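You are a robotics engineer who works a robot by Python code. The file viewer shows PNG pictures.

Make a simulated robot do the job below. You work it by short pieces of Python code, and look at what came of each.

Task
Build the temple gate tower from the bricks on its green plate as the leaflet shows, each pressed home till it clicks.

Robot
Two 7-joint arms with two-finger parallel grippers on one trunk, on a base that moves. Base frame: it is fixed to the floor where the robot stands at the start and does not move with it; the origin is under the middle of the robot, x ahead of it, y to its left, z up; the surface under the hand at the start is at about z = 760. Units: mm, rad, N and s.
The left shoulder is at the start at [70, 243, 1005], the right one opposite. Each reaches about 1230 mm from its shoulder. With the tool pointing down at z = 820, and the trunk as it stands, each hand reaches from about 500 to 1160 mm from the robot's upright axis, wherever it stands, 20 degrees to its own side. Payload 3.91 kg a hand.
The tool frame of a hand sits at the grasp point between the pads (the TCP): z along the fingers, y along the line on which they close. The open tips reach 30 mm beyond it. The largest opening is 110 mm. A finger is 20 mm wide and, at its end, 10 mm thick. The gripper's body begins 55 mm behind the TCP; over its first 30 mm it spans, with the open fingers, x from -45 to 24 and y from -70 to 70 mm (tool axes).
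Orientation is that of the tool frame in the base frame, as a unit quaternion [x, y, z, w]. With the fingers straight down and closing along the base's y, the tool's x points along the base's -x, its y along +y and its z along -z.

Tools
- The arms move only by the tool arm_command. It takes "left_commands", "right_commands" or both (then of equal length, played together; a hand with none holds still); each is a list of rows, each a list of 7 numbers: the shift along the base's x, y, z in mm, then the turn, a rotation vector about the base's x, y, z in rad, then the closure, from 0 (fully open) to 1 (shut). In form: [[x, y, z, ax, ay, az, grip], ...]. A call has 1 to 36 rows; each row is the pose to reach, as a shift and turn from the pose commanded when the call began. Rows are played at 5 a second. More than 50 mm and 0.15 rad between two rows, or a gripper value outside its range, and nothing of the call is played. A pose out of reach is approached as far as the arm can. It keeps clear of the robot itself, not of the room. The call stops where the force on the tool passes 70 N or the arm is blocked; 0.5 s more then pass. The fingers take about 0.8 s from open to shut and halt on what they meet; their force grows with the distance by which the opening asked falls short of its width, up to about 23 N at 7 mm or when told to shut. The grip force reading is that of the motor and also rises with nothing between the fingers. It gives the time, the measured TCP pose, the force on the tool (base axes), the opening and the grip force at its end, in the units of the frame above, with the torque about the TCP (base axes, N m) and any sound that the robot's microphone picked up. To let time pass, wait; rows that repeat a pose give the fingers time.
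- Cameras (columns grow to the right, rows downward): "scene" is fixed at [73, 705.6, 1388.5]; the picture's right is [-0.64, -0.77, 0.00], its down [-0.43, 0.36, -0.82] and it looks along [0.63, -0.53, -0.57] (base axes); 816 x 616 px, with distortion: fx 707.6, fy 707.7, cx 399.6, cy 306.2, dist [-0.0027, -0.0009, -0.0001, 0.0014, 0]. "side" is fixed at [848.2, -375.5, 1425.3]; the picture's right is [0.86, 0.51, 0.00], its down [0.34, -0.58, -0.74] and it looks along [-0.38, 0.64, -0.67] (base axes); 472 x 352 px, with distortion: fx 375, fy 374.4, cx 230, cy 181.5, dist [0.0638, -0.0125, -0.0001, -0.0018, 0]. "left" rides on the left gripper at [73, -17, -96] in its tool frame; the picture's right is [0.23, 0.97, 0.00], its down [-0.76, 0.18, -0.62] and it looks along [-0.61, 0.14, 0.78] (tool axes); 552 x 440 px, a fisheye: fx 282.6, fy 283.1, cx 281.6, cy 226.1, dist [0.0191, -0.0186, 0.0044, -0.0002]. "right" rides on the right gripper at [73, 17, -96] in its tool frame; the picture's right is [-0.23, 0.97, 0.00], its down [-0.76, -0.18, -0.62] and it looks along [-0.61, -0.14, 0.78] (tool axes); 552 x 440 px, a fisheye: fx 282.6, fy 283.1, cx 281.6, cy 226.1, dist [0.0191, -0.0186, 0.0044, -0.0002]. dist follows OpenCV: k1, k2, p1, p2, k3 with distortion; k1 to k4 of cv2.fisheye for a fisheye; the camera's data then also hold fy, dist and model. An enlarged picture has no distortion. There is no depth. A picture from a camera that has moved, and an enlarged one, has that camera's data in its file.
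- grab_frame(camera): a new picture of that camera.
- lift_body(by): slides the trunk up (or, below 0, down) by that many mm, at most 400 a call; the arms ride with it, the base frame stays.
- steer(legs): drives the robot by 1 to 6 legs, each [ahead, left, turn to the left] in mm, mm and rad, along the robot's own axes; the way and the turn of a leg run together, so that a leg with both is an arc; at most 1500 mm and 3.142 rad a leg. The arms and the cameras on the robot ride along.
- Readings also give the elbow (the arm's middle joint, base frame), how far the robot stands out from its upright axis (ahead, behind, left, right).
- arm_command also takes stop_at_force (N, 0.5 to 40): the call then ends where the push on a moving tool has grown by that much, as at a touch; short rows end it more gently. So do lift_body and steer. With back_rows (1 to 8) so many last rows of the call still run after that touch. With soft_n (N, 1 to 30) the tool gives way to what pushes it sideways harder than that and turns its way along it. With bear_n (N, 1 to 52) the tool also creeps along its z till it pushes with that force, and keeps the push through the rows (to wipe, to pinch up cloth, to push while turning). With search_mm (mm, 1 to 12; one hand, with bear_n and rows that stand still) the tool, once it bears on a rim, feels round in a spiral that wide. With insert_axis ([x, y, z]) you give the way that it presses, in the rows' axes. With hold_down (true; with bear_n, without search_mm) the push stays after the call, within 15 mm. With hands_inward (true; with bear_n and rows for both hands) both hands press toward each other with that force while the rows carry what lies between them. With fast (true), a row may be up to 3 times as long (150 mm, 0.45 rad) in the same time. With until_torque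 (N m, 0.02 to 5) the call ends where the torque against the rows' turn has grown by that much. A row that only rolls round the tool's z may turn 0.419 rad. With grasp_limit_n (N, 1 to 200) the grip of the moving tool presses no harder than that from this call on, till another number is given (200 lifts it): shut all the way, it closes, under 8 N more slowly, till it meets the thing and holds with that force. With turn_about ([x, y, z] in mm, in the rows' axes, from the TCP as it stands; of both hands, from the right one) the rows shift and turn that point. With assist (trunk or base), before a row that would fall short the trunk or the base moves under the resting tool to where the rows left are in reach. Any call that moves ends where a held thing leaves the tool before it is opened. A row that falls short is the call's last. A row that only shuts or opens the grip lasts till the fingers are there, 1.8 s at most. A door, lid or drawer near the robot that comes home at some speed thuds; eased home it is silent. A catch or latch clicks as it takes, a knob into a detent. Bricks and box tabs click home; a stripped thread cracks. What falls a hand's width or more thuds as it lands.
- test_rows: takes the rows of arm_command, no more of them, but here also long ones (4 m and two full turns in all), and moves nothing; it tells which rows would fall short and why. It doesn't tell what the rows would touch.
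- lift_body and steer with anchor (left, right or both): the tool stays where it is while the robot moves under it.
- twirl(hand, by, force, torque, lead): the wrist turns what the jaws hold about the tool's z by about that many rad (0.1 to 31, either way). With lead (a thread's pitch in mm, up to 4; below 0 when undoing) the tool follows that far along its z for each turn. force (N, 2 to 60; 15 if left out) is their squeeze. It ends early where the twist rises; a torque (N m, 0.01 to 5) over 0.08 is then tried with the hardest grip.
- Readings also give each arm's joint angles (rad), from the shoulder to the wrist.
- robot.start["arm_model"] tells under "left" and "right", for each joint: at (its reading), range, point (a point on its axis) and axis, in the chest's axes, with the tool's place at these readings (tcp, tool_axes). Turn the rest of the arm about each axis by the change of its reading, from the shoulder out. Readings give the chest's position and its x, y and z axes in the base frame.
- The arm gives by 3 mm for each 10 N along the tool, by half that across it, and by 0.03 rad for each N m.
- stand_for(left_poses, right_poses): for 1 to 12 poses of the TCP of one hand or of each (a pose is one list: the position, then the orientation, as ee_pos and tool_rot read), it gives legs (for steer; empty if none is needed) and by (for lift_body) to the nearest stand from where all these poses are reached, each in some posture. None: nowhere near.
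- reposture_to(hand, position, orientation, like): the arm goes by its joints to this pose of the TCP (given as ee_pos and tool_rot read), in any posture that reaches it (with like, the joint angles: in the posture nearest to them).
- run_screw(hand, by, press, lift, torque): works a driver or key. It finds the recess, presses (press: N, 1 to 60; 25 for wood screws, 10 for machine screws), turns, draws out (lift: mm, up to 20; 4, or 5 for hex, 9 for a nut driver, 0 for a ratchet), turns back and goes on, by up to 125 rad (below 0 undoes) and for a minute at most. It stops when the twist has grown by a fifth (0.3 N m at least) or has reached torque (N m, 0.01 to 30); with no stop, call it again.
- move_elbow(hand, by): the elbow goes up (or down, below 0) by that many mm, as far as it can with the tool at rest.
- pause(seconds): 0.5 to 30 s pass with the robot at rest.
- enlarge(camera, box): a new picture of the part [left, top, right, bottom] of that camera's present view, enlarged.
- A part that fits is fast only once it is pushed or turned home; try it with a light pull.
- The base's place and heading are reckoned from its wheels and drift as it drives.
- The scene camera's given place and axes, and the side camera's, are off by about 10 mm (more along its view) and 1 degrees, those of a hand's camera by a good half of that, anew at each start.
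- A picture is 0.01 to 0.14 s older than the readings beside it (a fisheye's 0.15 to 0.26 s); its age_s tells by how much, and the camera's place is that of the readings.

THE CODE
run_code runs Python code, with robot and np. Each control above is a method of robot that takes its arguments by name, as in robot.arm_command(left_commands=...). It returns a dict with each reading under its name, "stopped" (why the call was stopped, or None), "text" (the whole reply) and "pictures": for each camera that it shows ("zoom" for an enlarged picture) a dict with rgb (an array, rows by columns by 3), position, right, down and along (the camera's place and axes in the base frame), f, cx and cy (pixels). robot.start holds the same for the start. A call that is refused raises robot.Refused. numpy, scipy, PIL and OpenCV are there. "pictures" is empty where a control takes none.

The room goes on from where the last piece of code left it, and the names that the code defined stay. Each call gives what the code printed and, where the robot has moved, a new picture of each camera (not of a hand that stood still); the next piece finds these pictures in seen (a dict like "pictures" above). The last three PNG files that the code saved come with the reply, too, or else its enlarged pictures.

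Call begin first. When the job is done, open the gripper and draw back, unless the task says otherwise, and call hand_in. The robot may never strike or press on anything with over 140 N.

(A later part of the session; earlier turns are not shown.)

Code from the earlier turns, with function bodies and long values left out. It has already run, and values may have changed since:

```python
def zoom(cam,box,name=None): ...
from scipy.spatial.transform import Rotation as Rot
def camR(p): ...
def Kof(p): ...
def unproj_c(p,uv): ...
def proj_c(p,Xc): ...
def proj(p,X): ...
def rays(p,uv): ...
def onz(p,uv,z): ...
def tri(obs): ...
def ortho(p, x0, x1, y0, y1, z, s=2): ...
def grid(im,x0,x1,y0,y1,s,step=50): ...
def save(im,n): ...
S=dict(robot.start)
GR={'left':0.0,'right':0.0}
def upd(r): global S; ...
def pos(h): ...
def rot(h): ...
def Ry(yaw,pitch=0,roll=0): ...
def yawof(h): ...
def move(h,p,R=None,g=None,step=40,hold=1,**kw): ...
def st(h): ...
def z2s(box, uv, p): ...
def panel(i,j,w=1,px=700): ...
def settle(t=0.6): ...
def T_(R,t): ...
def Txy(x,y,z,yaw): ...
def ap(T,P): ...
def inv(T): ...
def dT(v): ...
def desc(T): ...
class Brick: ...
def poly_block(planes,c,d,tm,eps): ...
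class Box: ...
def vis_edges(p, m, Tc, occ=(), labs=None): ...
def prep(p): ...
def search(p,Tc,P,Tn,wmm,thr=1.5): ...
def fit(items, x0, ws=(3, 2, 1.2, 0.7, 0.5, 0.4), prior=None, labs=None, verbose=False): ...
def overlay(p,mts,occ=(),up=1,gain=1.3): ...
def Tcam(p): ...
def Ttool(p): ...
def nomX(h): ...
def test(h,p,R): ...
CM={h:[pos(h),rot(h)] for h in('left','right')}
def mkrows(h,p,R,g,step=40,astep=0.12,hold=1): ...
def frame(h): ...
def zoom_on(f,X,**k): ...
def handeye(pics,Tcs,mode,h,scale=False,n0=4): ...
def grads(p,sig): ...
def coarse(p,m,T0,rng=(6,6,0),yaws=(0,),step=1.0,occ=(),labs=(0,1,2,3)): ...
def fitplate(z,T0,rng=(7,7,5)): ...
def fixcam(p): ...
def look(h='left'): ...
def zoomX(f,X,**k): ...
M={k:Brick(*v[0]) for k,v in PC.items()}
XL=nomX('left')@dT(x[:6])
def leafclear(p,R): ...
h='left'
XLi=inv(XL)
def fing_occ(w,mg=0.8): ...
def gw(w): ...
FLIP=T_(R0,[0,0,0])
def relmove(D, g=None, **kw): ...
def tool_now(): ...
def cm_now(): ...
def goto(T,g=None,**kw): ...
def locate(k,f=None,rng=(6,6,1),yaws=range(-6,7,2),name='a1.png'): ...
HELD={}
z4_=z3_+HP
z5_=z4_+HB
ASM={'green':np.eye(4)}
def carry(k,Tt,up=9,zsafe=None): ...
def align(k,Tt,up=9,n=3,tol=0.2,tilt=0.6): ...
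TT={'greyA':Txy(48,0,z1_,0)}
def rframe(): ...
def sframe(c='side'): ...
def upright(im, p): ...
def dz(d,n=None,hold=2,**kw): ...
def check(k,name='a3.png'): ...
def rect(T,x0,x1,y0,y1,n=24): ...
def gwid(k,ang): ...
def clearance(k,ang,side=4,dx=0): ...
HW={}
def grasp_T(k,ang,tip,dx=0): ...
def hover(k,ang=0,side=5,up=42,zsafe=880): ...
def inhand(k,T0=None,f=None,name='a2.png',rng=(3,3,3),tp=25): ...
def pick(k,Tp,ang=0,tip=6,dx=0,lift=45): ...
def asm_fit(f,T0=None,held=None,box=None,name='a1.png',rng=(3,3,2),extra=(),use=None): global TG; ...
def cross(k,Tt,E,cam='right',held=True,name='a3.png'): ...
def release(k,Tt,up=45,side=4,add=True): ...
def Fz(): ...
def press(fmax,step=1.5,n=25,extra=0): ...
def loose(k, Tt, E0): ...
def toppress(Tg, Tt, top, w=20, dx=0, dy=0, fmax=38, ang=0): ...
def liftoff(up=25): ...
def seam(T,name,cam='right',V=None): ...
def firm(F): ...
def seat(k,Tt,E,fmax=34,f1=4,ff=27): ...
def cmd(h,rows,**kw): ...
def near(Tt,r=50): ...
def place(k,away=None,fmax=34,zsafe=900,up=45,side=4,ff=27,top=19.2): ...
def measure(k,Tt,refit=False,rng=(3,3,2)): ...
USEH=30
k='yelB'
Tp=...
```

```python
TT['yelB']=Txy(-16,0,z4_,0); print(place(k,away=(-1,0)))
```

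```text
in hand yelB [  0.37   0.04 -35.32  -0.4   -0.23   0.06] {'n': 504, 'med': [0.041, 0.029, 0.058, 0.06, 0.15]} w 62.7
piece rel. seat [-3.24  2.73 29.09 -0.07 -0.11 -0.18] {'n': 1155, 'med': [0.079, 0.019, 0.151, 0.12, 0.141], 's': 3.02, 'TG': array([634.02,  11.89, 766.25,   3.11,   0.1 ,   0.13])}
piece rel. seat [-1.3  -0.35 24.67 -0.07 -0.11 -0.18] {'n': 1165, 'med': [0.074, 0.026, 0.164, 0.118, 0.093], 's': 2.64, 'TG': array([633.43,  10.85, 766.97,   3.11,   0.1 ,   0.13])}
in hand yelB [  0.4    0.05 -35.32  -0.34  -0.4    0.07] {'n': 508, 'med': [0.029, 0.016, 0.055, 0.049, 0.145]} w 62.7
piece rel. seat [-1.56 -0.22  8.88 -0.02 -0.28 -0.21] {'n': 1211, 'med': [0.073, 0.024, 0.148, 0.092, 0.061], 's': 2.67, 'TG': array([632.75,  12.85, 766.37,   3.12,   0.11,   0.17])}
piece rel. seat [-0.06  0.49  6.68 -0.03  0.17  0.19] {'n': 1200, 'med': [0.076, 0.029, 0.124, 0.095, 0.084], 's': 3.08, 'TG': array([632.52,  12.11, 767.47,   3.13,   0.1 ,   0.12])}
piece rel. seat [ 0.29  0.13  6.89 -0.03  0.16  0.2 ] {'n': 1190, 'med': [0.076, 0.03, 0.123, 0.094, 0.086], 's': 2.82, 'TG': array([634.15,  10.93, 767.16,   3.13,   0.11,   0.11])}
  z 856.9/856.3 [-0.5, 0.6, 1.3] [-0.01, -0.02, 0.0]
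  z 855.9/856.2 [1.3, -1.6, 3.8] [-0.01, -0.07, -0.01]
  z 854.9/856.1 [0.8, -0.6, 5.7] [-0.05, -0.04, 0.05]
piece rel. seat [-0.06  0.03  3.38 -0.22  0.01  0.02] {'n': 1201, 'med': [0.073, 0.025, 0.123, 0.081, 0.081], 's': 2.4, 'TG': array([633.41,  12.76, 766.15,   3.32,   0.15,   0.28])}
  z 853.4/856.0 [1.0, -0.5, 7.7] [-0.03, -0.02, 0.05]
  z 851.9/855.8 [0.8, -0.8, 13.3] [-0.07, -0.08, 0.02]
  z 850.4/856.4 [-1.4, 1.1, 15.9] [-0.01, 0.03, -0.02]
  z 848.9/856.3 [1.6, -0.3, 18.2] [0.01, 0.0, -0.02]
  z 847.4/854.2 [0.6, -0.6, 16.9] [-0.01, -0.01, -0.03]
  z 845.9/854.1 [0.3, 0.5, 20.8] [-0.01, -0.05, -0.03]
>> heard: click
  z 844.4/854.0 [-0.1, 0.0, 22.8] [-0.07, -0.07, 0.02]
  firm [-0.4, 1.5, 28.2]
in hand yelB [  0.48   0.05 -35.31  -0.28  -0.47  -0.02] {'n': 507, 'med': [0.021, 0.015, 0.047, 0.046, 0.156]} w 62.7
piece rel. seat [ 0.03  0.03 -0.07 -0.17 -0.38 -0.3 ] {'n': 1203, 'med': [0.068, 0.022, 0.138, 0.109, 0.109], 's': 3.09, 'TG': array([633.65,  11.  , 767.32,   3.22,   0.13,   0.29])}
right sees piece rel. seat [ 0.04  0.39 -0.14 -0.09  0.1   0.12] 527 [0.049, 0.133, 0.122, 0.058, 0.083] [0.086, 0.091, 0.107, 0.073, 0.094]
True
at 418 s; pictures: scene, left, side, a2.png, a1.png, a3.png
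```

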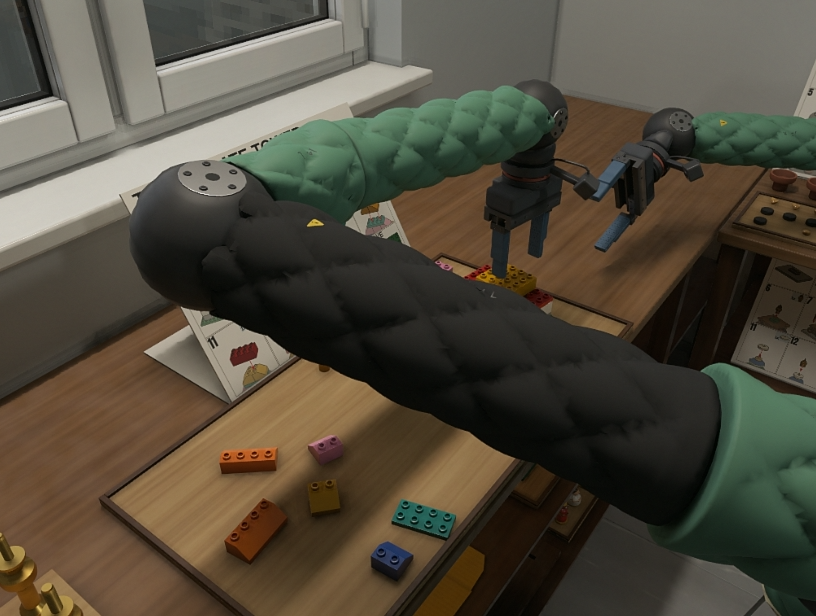

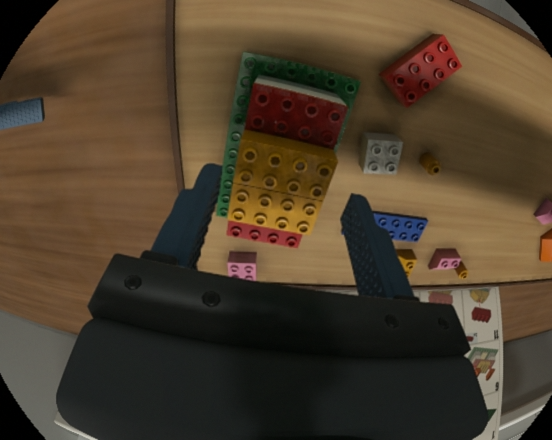

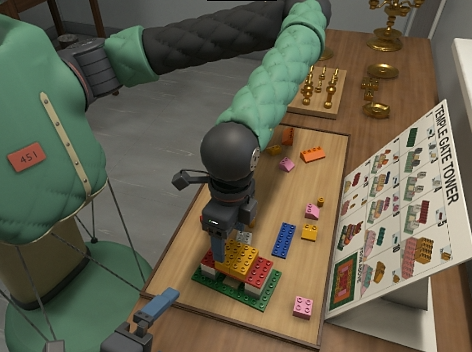

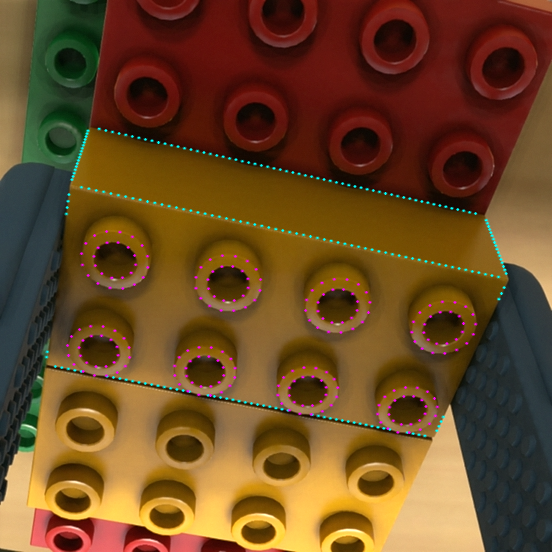

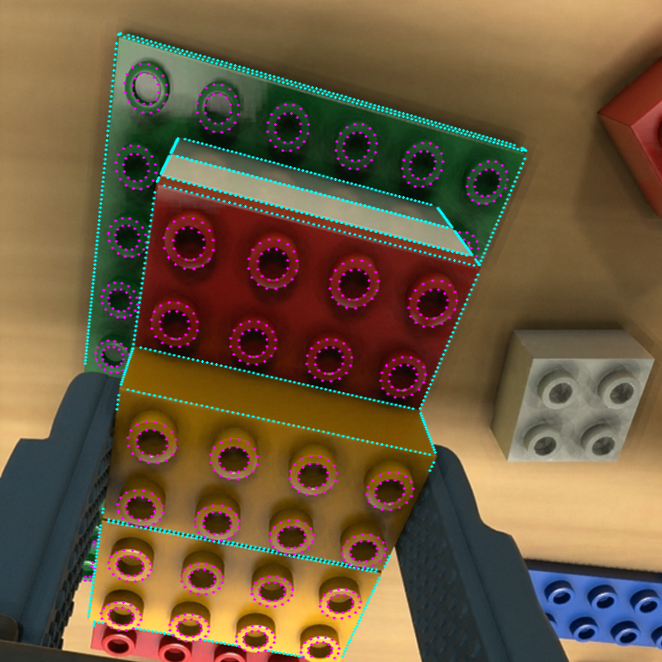

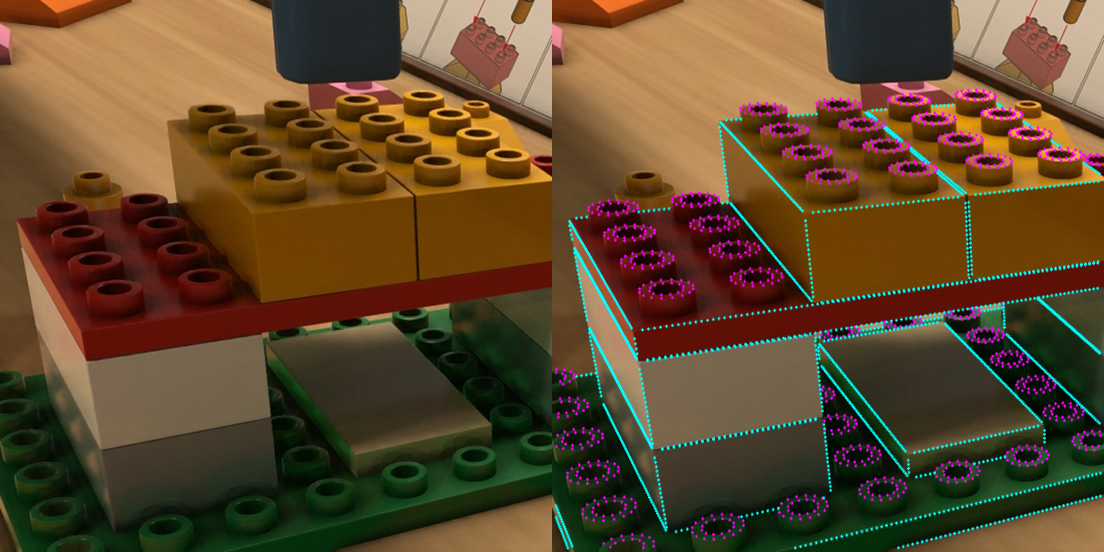

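```python
k='orA'; Tp=hover(k,0,zsafe=910); print(clearance(k,0,5)); pick(k,Tp,0,tip=3)
```

```text
orA [624.9  460.2  766.34 -35.95  -0.05   0.01] {'n': 479, 'med': [0.057, 0.142, 0.09, 0.07, 0.195]} score 1.59
[(20.6, 'pinkS2'), (83.4, 'orB')]
left pos [624.5 461.1 800.5] rv [ -0.12   0.35 -36.  ] F [0.7, -0.6, -0.3] T [-0.04, -0.03, 0.04] w 63.1 23.2
in hand orA [  0.06   0.2  -32.69  -0.02  -0.22   0.15] {'n': 434, 'med': [0.023, 0.071, 0.042, 0.046, 0.176]} w 63.1
at 430 s; pictures: scene, left, side, a2.png
```

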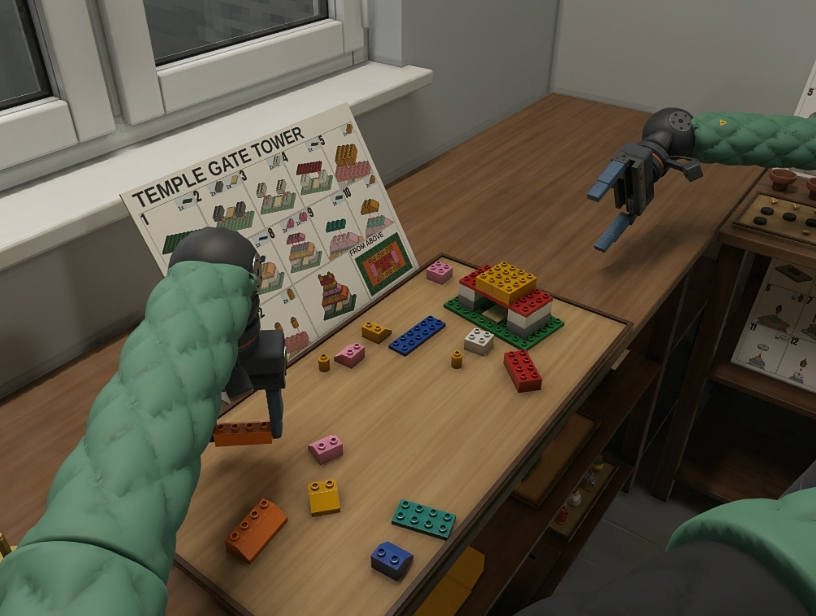

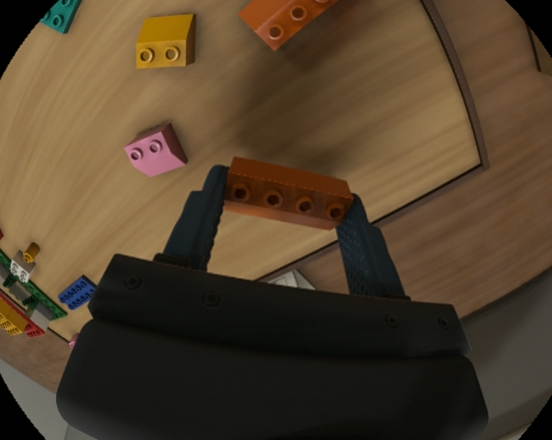

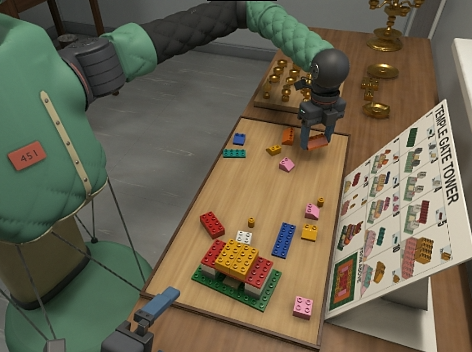

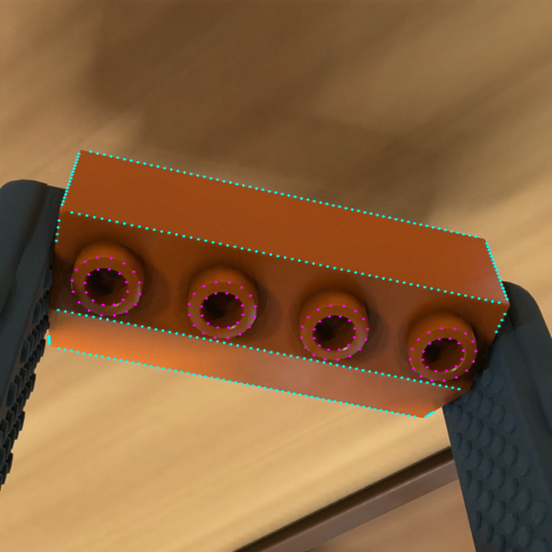

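```python
def inhand(k,T0=None,f=None,name='a2.png',rng=(3,3,3),tp=25,extra=()):
    f=f or look(); m=M[k]; T0=HELD[k] if T0 is None else T0
    occ=fing_occ(HW[k])+list(extra)
    z=zoomX(f,ap(Ttool(f)@T0,m.V),margin=10)
    T1,s=coarse(z,m,XLi@T0,rng,step=0.75,occ=occ)
    def pr(x):
        Rm=(FLIP@XL@T1@dT(x))[:3,:3]; return np.r_[Rm[0,2]*tp,Rm[1,2]*tp,x[5]*(100 if m.kind=='round' else 1)]
    x,info=fit([(z,m,lambda x:T1@dT(x),lambda x:occ)],np.zeros(6),ws=(1.2,1,.7,.5,.4),prior=pr)
    HELD[k]=XL@T1@dT(x); print('in hand',k,desc(FLIP@HELD[k]),info,'w',f['w'])
    if name: save(overlay(z,[(m,T1@dT(x))],occ,gain=1.4),name)
    return HELD[k]
def measure(k,Tt,refit=False,rng=(3,3,2)):
    f=look()
    use=[j for j in ASM if ASM[j][2,3]+M[j].h>Tt[2,3]-USEH]
    Tc,info,z=asm_fit(f,held=k,box=near(Tt),rng=rng,use=use)
    if refit: inhand(k,f=f,rng=(1.5,1.5,1.5),extra=[(M[j],Tc@ASM[j]) for j in use if ASM[j][2,3]>Tt[2,3]-1])
    E=inv(XL@Tc@Tt)@HELD[k]
    print('piece rel. seat',desc(E),info); return XL@Tc,E
TT['orA']=Txy(48,0,z4_,0); print(place(k,away=(1,0)))
```

```text
in hand orA [ -0.09   0.04 -32.44  -0.17  -0.18  -0.12] {'n': 438, 'med': [0.058, 0.051, 0.047, 0.054, 0.126]} w 63.1
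piece rel. seat [ 1.85 -3.08 28.24 -0.27 -0.09  0.25] {'n': 1060, 'med': [0.062, 0.069, 0.094, 0.082, 0.189], 's': 3.07, 'TG': array([632.67,  11.8 , 766.74,   3.19,   0.02,  -0.02])}
piece rel. seat [ 1.93 -0.71 25.96 -0.25 -0.11 -0.35] {'n': 1103, 'med': [0.057, 0.056, 0.101, 0.098, 0.195], 's': 2.47, 'TG': array([635.91,  12.03, 767.45,   3.17,  -0.06,  -0.23])}
in hand orA [ -0.22  -0.02 -32.28  -0.2   -0.16  -0.18] {'n': 363, 'med': [0.026, None, 0.068, 0.048, 0.144]} w 63.1
piece rel. seat [1.03 1.19 8.13 0.35 0.03 0.29] {'n': 928, 'med': [0.043, 0.122, 0.082, 0.068, 0.201], 's': 2.9, 'TG': array([633.94,  11.53, 767.14,   3.12,   0.04,  -0.46])}
piece rel. seat [-0.45 -0.65  7.09 -0.22  0.46 -0.05] {'n': 960, 'med': [0.053, 0.186, 0.092, 0.051, 0.243], 's': 2.12, 'TG': array([634.03,  13.  , 766.7 ,   3.22,  -0.39,   0.1 ])}
piece rel. seat [ 0.4  -0.1   6.5   0.28  0.24 -0.31] {'n': 980, 'med': [0.041, 0.106, 0.087, 0.062, 0.222], 's': 2.22, 'TG': array([635.33,  10.35, 766.9 ,   3.18,  -0.51,   0.01])}
piece rel. seat [ 0.28  0.28  7.89 -0.23 -0.65  0.34] {'n': 935, 'med': [0.056, 0.151, 0.074, 0.073, 0.21], 's': 2.62, 'TG': array([633.34,  12.36, 765.95,   3.23,   0.14,  -0.19])}
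piece rel. seat [-0.26  0.53  6.67 -0.21 -0.39  0.04] {'n': 976, 'med': [0.053, 0.113, 0.087, 0.08, 0.19], 's': 2.63, 'TG': array([634.43,  11.33, 766.45,   3.32,   0.24,  -0.22])}
  z 853.8/854.6 [0.6, -0.6, 3.0] [-0.02, -0.02, 0.01]
  z 852.8/854.6 [-0.9, -0.1, 3.5] [-0.02, 0.04, -0.03]
  z 851.8/853.2 [-1.2, 1.5, 5.8] [0.0, 0.05, 0.02]
piece rel. seat [-0.49 -0.04  3.43 -0.03  0.41 -0.16] {'n': 932, 'med': [0.049, 0.24, 0.091, 0.061, 0.221], 's': 2.34, 'TG': array([634.68,  12.51, 765.83,   3.15,  -0.57,  -0.02])}
  z 850.3/853.1 [-0.8, 1.0, 11.2] [0.01, 0.01, -0.02]
  z 848.8/853.0 [-1.2, 1.9, 12.5] [0.07, 0.03, 0.04]
  z 847.3/852.9 [-2.1, 1.7, 15.4] [0.06, 0.06, 0.01]
  z 845.8/852.5 [-1.6, 2.0, 20.5] [0.09, 0.09, 0.0]
>> heard: click
  z 844.3/849.8 [-1.5, 1.6, 16.4] [0.05, 0.12, -0.02]
  firm [-2.1, 2.3, 27.2]
in hand orA [  0.01   0.16 -32.55  -0.06  -0.09   0.01] {'n': 341, 'med': [0.026, None, 0.082, 0.074, 0.175]} w 63.1
piece rel. seat [-0.17  0.18  0.01  0.14  0.27  0.14] {'n': 950, 'med': [0.048, 0.35, 0.078, 0.059, 0.224], 's': 2.62, 'TG': array([632.88,  12.54, 765.65,   3.12,  -0.36,  -0.01])}
right sees piece rel. seat [ 0.06  0.42 -0.15  0.27 -0.31  0.13] 281 [0.089, 0.146, 0.107, 0.141, 0.105] [0.123, 0.052, 0.11, 0.073, 0.065]
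True
at 458 s; pictures: scene, left, side, a1.png, a2.png, a3.png
```

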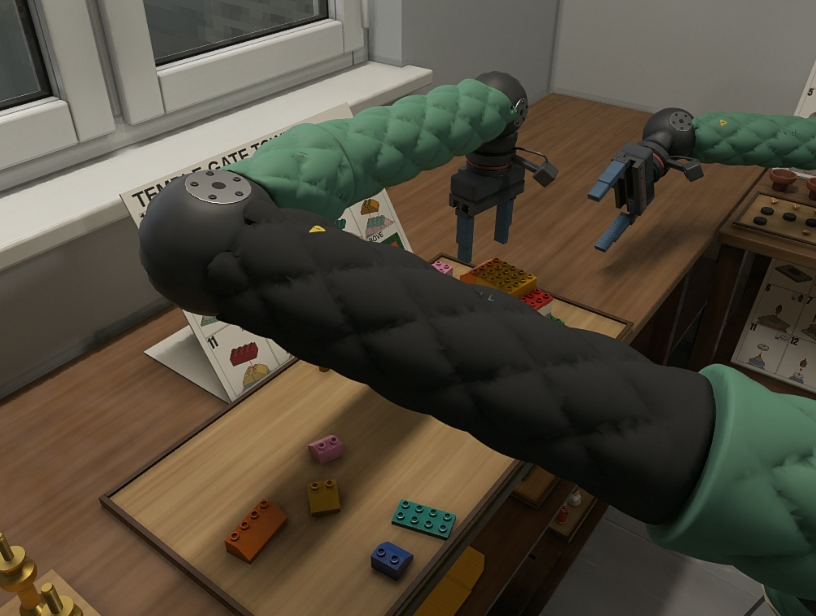

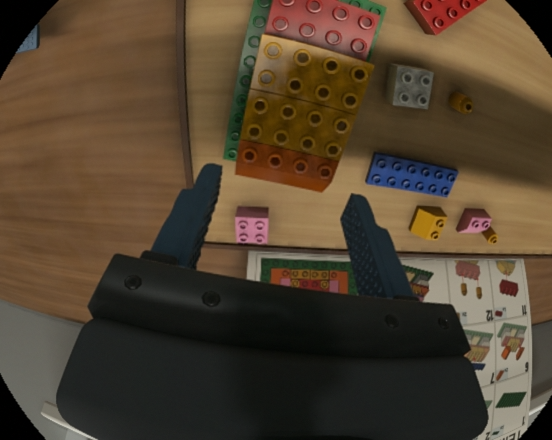

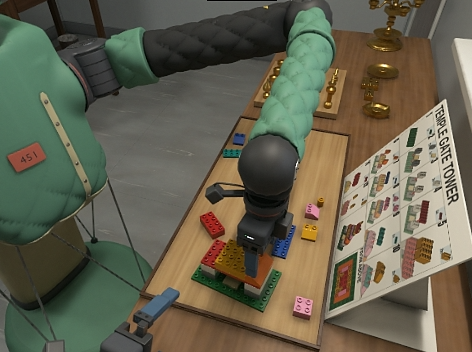

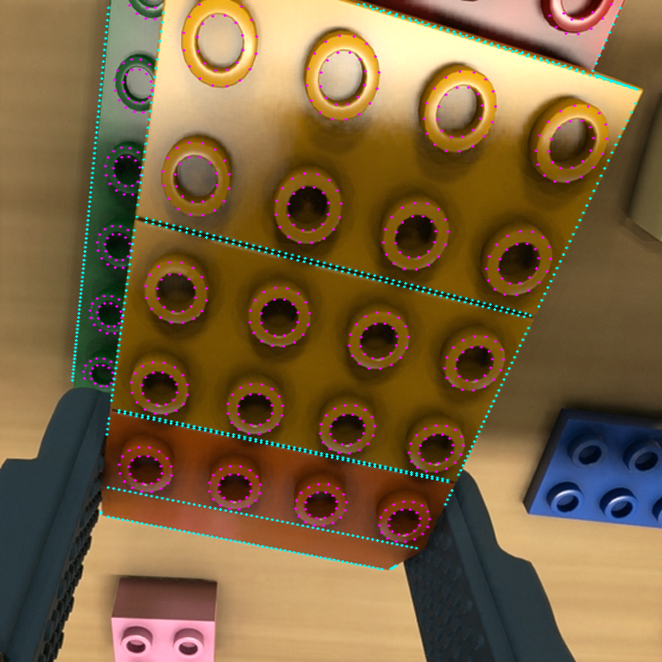

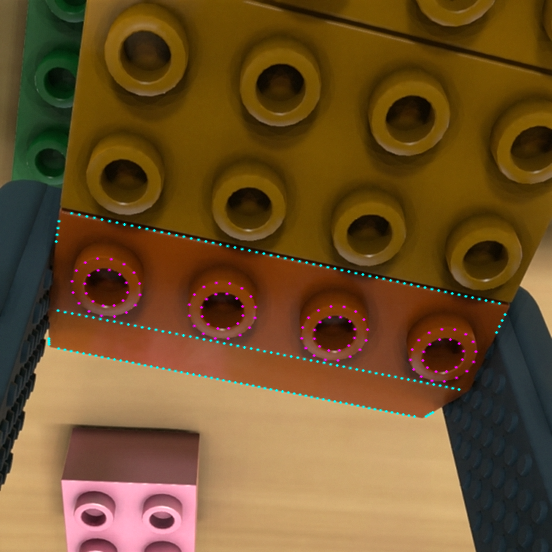

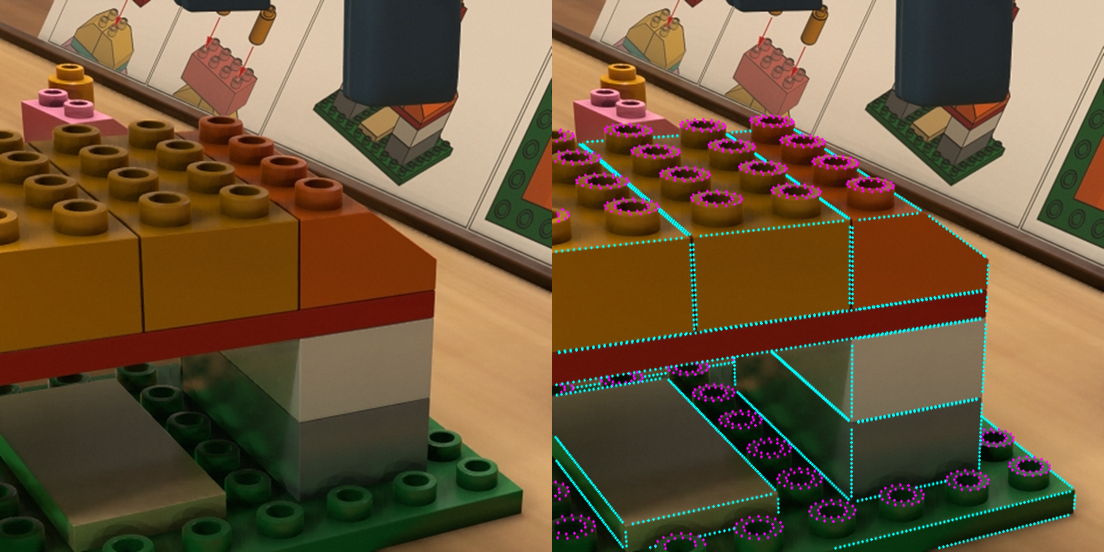

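```python
def align(k,Tt,up=9,n=3,tol=0.2,tilt=0.6):
    for i in range(n):
        Tg,E=measure(k,Tt,refit=(i==0),rng=(5,5,3) if i==0 else (2,2,2)); d=desc(E); rd=M[k].kind=='round'
        if np.hypot(d[0],d[1])<tol and (rd or abs(d[3])<.35) and abs(d[2]-up)<1.2 and max(abs(d[4:]))<1: break
        if i==n-1: break
        keep=[d[3] if (rd or abs(d[3])<.25) else d[3]*.2]+[a if abs(a)<.5 else a*(1-tilt) for a in d[4:]]
        gn=0.0 if np.hypot(d[0],d[1])>1.2 else 0.25
        relmove(Tg@Tt@T_(Rot.from_euler('ZYX',keep,degrees=True),[d[0]*gn,d[1]*gn,up if abs(d[2]-up)>.8 else d[2]])@inv(HELD[k]),step=6)
    return E
k='orB'; Tp=hover(k,180,zsafe=910); print(clearance(k,0,5)); pick(k,Tp,180,tip=3)
```

```text
orB [ 526.84  508.15  765.39 -160.21    0.03   -0.03] {'n': 460, 'med': [0.061, 0.022, 0.087, 0.087, 0.196]} score 1.92
[(82.3, 'yS2'), (18.5, 'yS2')]
left pos [528.4 508.1 799.5] rv [ 0.12  0.12 19.92] F [0.6, 0.2, -0.9] T [0.0, -0.01, -0.01] w 62.7 23.0
in hand orB [  0.53   0.12 -32.37 179.75  -0.51   0.06] {'n': 394, 'med': [0.035, 0.077, 0.108, 0.096, 0.186]} w 62.7
at 470 s; pictures: scene, left, side, a2.png
```

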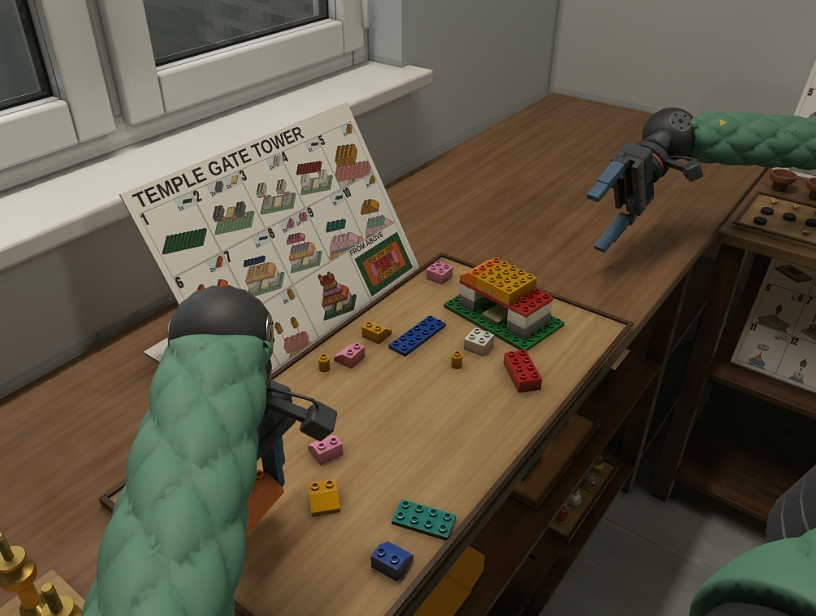

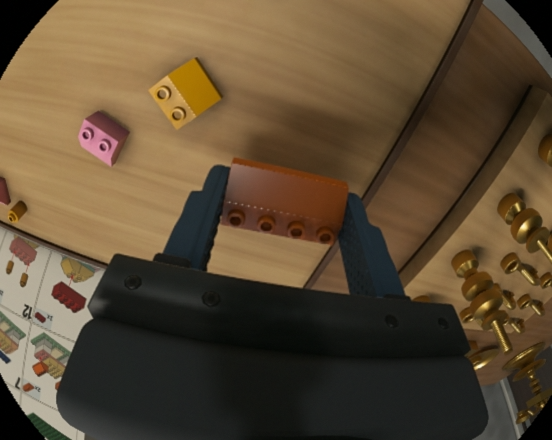

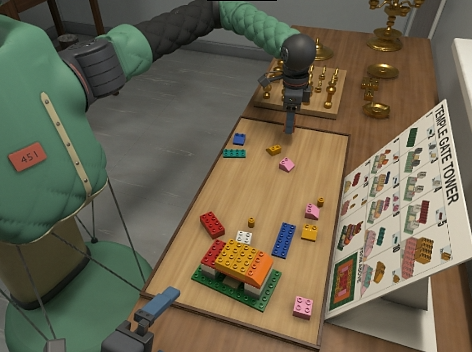

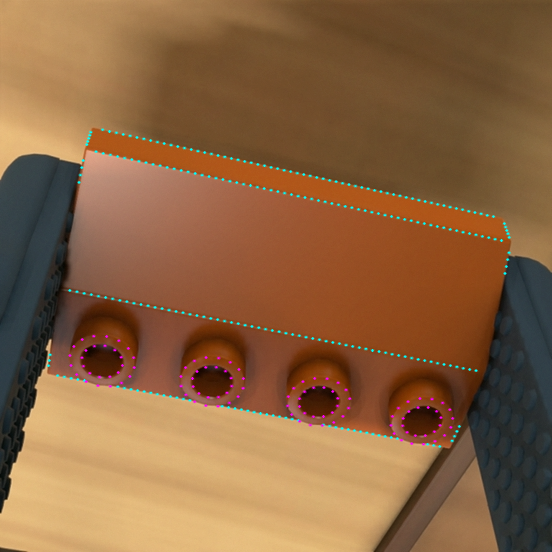

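```python
def near(Tt,r=50):
    return np.array([[np.clip(Tt[0,3]+a,-80,80),b,zz] for a in(-r-15,r+15) for b in(-40,40) for zz in(max(6,Tt[2,3]-25),Tt[2,3]+20)])
TT['orB']=Txy(-48,0,z4_,180); USEH=60; print(place(k,away=(-1,0))); USEH=30
```

```text
in hand orB [  0.51   0.14 -32.06 179.9   -0.1    0.01] {'n': 399, 'med': [0.043, 0.086, 0.088, 0.11, 0.171]} w 62.7
piece rel. seat [ 2.53  1.12 29.08  0.04  0.44 -0.21] {'n': 1685, 'med': [0.081, 0.073, 0.11, 0.06, 0.088], 's': 2.32, 'TG': array([634.13,  11.14, 766.29,   3.06,   0.08,   0.11])}
piece rel. seat [ 1.68 -1.03 25.5   0.04  0.45 -0.21] {'n': 1614, 'med': [0.085, 0.066, 0.106, 0.077, 0.088], 's': 2.56, 'TG': array([633.69,  11.13, 767.27,   3.06,   0.09,   0.11])}
in hand orB [  0.44   0.11 -32.   179.99  -0.12  -0.04] {'n': 397, 'med': [0.048, 0.062, 0.091, 0.103, 0.165]} w 62.7
piece rel. seat [2.18 0.1  7.94 0.07 0.06 0.11] {'n': 1454, 'med': [0.074, 0.049, 0.098, 0.082, 0.125], 's': 2.57, 'TG': array([633.23,  10.93, 767.51,   3.12,   0.06,   0.15])}
piece rel. seat [-0.45  0.58  6.98  0.12  0.04  0.09] {'n': 1472, 'med': [0.076, 0.073, 0.094, 0.081, 0.118], 's': 2.39, 'TG': array([633.5 ,  11.61, 767.38,   3.08,   0.04,   0.13])}
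piece rel. seat [0.13 0.09 6.62 0.09 0.09 0.11] {'n': 1459, 'med': [0.075, 0.064, 0.099, 0.087, 0.11], 's': 2.43, 'TG': array([633.85,  12.38, 766.51,   3.1 ,   0.09,   0.15])}
  z 853.8/853.7 [-0.5, -0.3, 0.9] [0.02, 0.0, 0.06]
  z 852.8/853.7 [-1.6, 1.1, 3.7] [-0.01, 0.03, -0.01]
  z 851.8/853.5 [-1.3, 1.6, 6.5] [0.08, 0.06, 0.02]
piece rel. seat [ 0.03 -0.06  3.28  0.11  0.07  0.05] {'n': 1405, 'med': [0.075, 0.066, 0.107, 0.082, 0.15], 's': 2.45, 'TG': array([633.29,  10.92, 766.97,   3.08,   0.07,   0.21])}
  z 850.3/853.4 [-1.9, 1.5, 8.6] [0.03, 0.03, 0.03]
  z 848.8/853.3 [0.4, -1.2, 10.2] [0.04, -0.03, 0.06]
  z 847.3/851.7 [-0.9, 2.1, 15.4] [0.06, 0.04, 0.01]
  z 845.8/851.5 [-2.0, 2.2, 18.8] [0.08, 0.07, 0.04]
  z 844.3/850.2 [-2.4, 2.3, 16.0] [0.08, 0.13, 0.01]
>> heard: click
  z 842.8/850.6 [-3.4, 2.7, 20.3] [0.11, 0.11, -0.02]
  firm [-0.5, 0.3, 26.4]
in hand orB [  0.56   0.17 -32.09 179.96  -0.05  -0.12] {'n': 399, 'med': [0.033, 0.057, 0.081, 0.099, 0.175]} w 62.7
piece rel. seat [-0.13 -0.09 -0.14  0.1   0.24 -0.03] {'n': 1375, 'med': [0.047, 0.05, 0.116, 0.087, 0.139], 's': 2.68, 'TG': array([634.22,  11.2 , 767.41,   3.07,   0.05,   0.19])}
right sees piece rel. seat [-0.15 -0.42 -0.23  0.03  0.64 -0.14] 400 [0.037, 0.223, 0.124, 0.107, 0.085] [0.104, 0.085, 0.133, 0.094, 0.103]
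True
at 497 s; pictures: scene, left, side, a1.png, a2.png, a3.png
```

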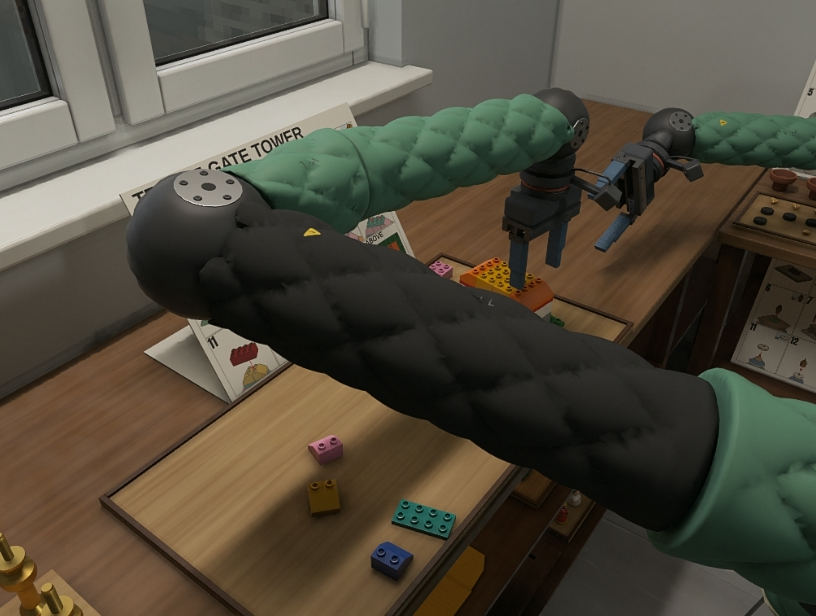

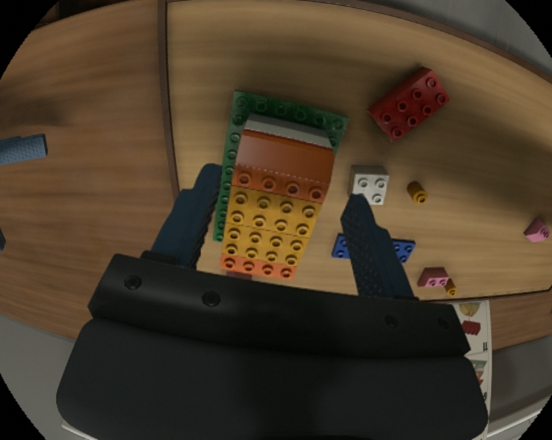

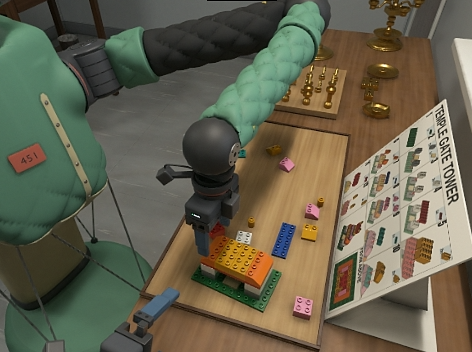

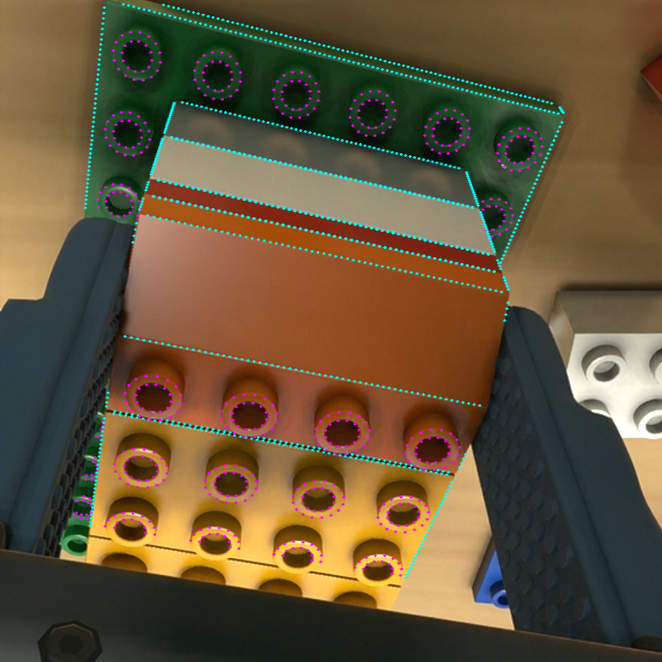

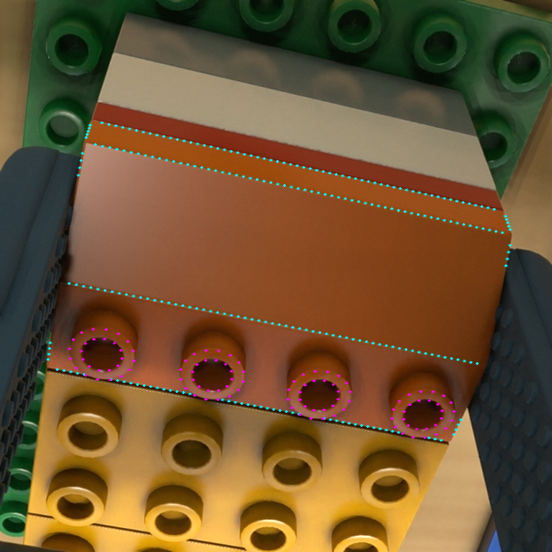

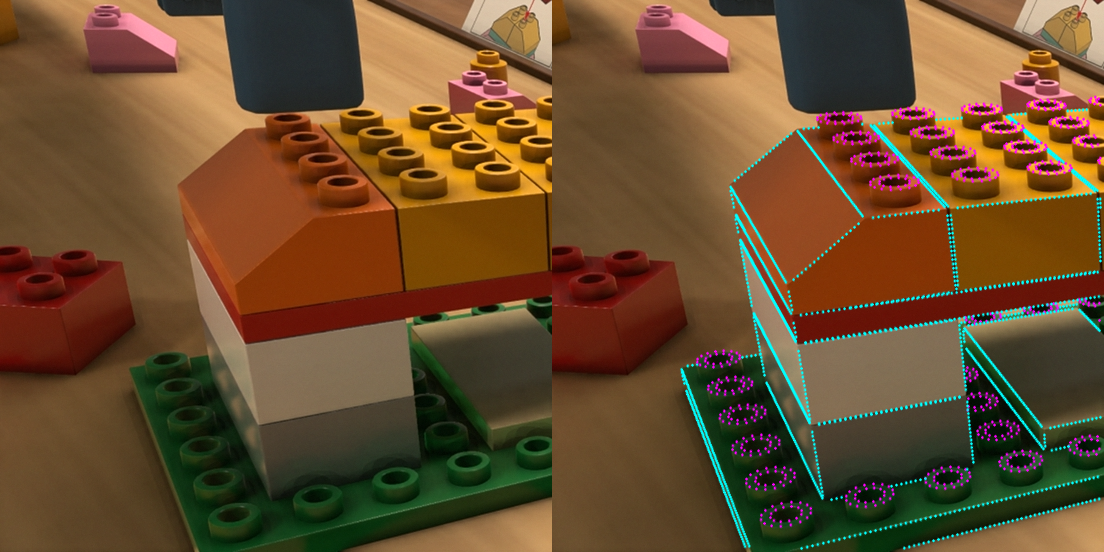

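```python
k='blue'; Tp=hover(k,180,side=4,up=34,zsafe=915); print(clearance(k,0,4)); pick(k,Tp,180,tip=2.8)
```

```text
blue [678.77 145.48 766.93  99.44  -0.09   0.05] {'n': 780, 'med': [0.035, 0.03, 0.066, 0.083, 0.167]} score 2.32
[(11.3, 'yS1'), (40.4, 'spareW')]
left pos [679.8 146.5 797.8] rv [  0.    -0.12 -80.67] F [0.1, -0.2, 0.9] T [-0.02, -0.01, 0.03] w 30.8 23.4
in hand blue [   0.83    0.12  -32.3  -179.1     0.17    0.56] {'n': 644, 'med': [0.019, 0.268, 0.052, 0.033, 0.133]} w 30.8
at 508 s; pictures: scene, left, side, a2.png
```

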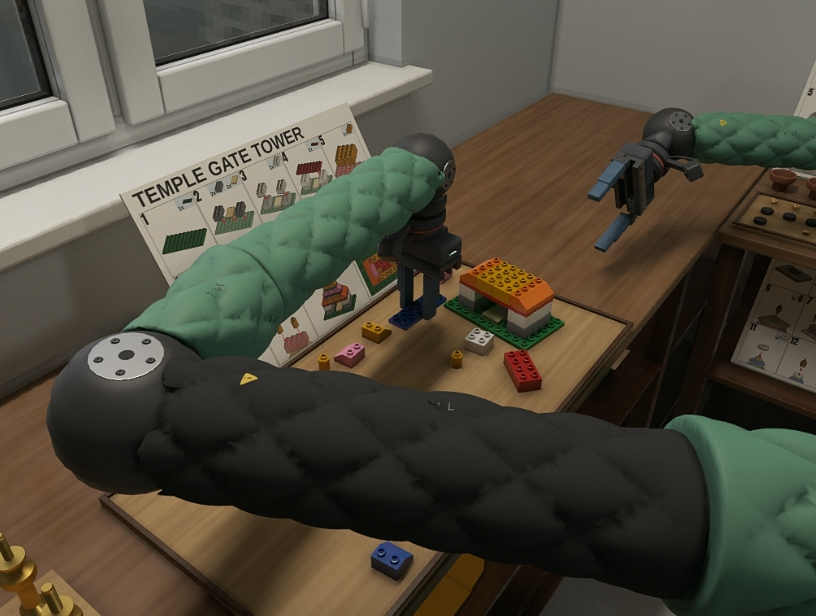

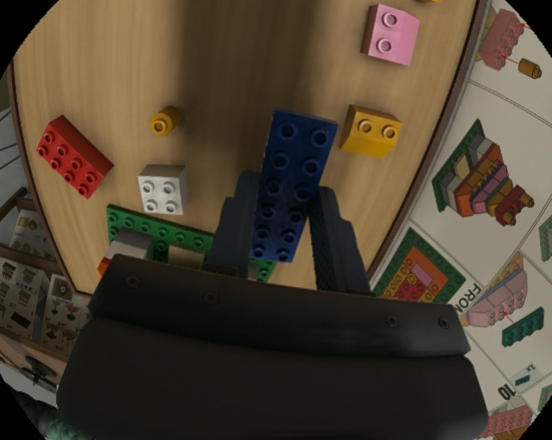

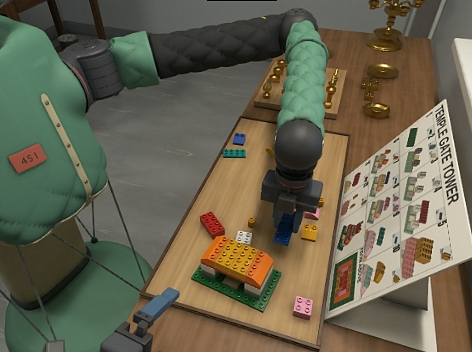

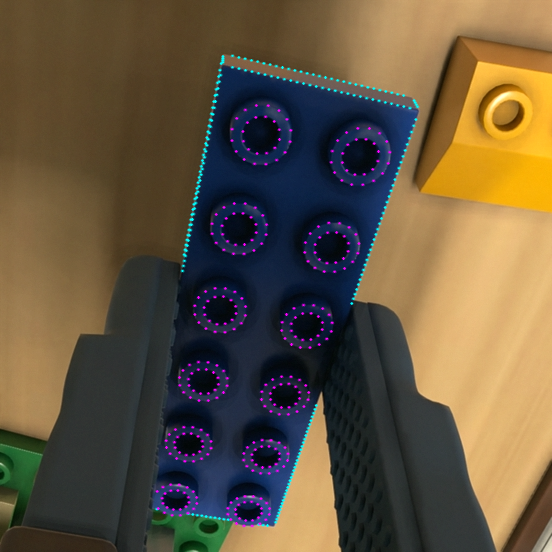

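```python
TT['blue']=Txy(0,0,z5_,180)
carry(k,TT[k],zsafe=910); E=align(k,TT[k],up=7,n=5,tol=0.3); d=desc(E)
if np.hypot(d[0],d[1])<0.6:
    dz(-(d[2]-4.2)); c=press(8,step=1.0,n=8); Tg,E=measure(k,TT[k],refit=True); d=desc(E)
    if np.hypot(d[0],d[1])<0.7 and d[2]<4.4:
        release(k,TT[k],add=False,up=25); settle(); E2=cross(k,TT[k],E,held=False); Tg,E=loose(k,TT[k],E)
```

```text
in hand blue [   0.51    0.02  -31.82 -179.09   -0.22    0.34] {'n': 638, 'med': [0.06, 0.077, 0.074, 0.051, 0.172]} w 30.8
piece rel. seat [-0.07  1.12 14.85 -0.34 -0.09 -0.05] {'n': 893, 'med': [0.064, 0.041, 0.156, 0.102, 0.15], 's': 2.22, 'TG': array([634.8 ,  12.09, 767.05,   2.97,   0.1 ,   0.41])}
piece rel. seat [ 0.41  0.52  7.54  0.16 -0.15 -0.14] {'n': 900, 'med': [0.067, 0.047, 0.176, 0.095, 0.149], 's': 2.19, 'TG': array([632.5 ,  10.46, 765.85,   3.16,   0.04,   0.32])}
piece rel. seat [-0.45 -0.01  7.15  0.15 -0.14 -0.12] {'n': 903, 'med': [0.068, 0.047, 0.165, 0.118, 0.161], 's': 2.4, 'TG': array([634.76,  11.9 , 766.34,   3.17,   0.05,   0.33])}
piece rel. seat [-0.46  0.02  7.18  0.15 -0.15 -0.12] {'n': 903, 'med': [0.068, 0.045, 0.187, 0.111, 0.156], 's': 2.47, 'TG': array([634.74,  12.15, 766.31,   3.06,   0.04,   0.45])}
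piece rel. seat [-0.45  0.02  7.17  0.15 -0.14 -0.11] {'n': 907, 'med': [0.068, 0.049, 0.176, 0.112, 0.16], 's': 2.28, 'TG': array([634.76,  12.16, 766.32,   3.06,   0.05,   0.46])}
  z 872.9/873.5 [-0.1, 1.6, 3.3] [-0.01, 0.04, -0.02]
  z 871.9/873.4 [-1.8, 1.8, 6.0] [-0.03, 0.05, -0.03]
  z 870.9/873.4 [-1.5, 1.5, 5.6] [-0.04, 0.0, -0.02]
  z 869.9/873.4 [-1.1, 2.1, 7.9] [-0.03, 0.03, 0.01]
  z 868.9/873.3 [-2.2, 3.3, 11.5] [-0.1, 0.07, -0.05]
in hand blue [   0.42    0.02  -31.61 -179.17   -0.26    0.28] {'n': 639, 'med': [0.051, 0.076, 0.078, 0.051, 0.187]} w 30.8
piece rel. seat [ 0.44 -0.03  4.37 -0.08 -0.15  0.04] {'n': 896, 'med': [0.068, 0.043, 0.173, 0.107, 0.141], 's': 2.14, 'TG': array([634.22,  10.88, 766.92,   3.2 ,   0.09,   0.34])}
right sees piece rel. seat [ 0.01 -0.06  3.67  0.01  0.03 -0.24] 713 [0.053, 0.055, 0.22, 0.125, 0.084] [0.15, 0.068, 0.166, 0.127, 0.105]
left sees [ 0.78  0.11  4.93  0.09 -0.58 -0.04] {'n': 782, 'med': [0.093, 0.107, 0.109, 0.056, 0.138]}
at 528 s; pictures: scene, left, side, a2.png, a3.png, a1.png
```

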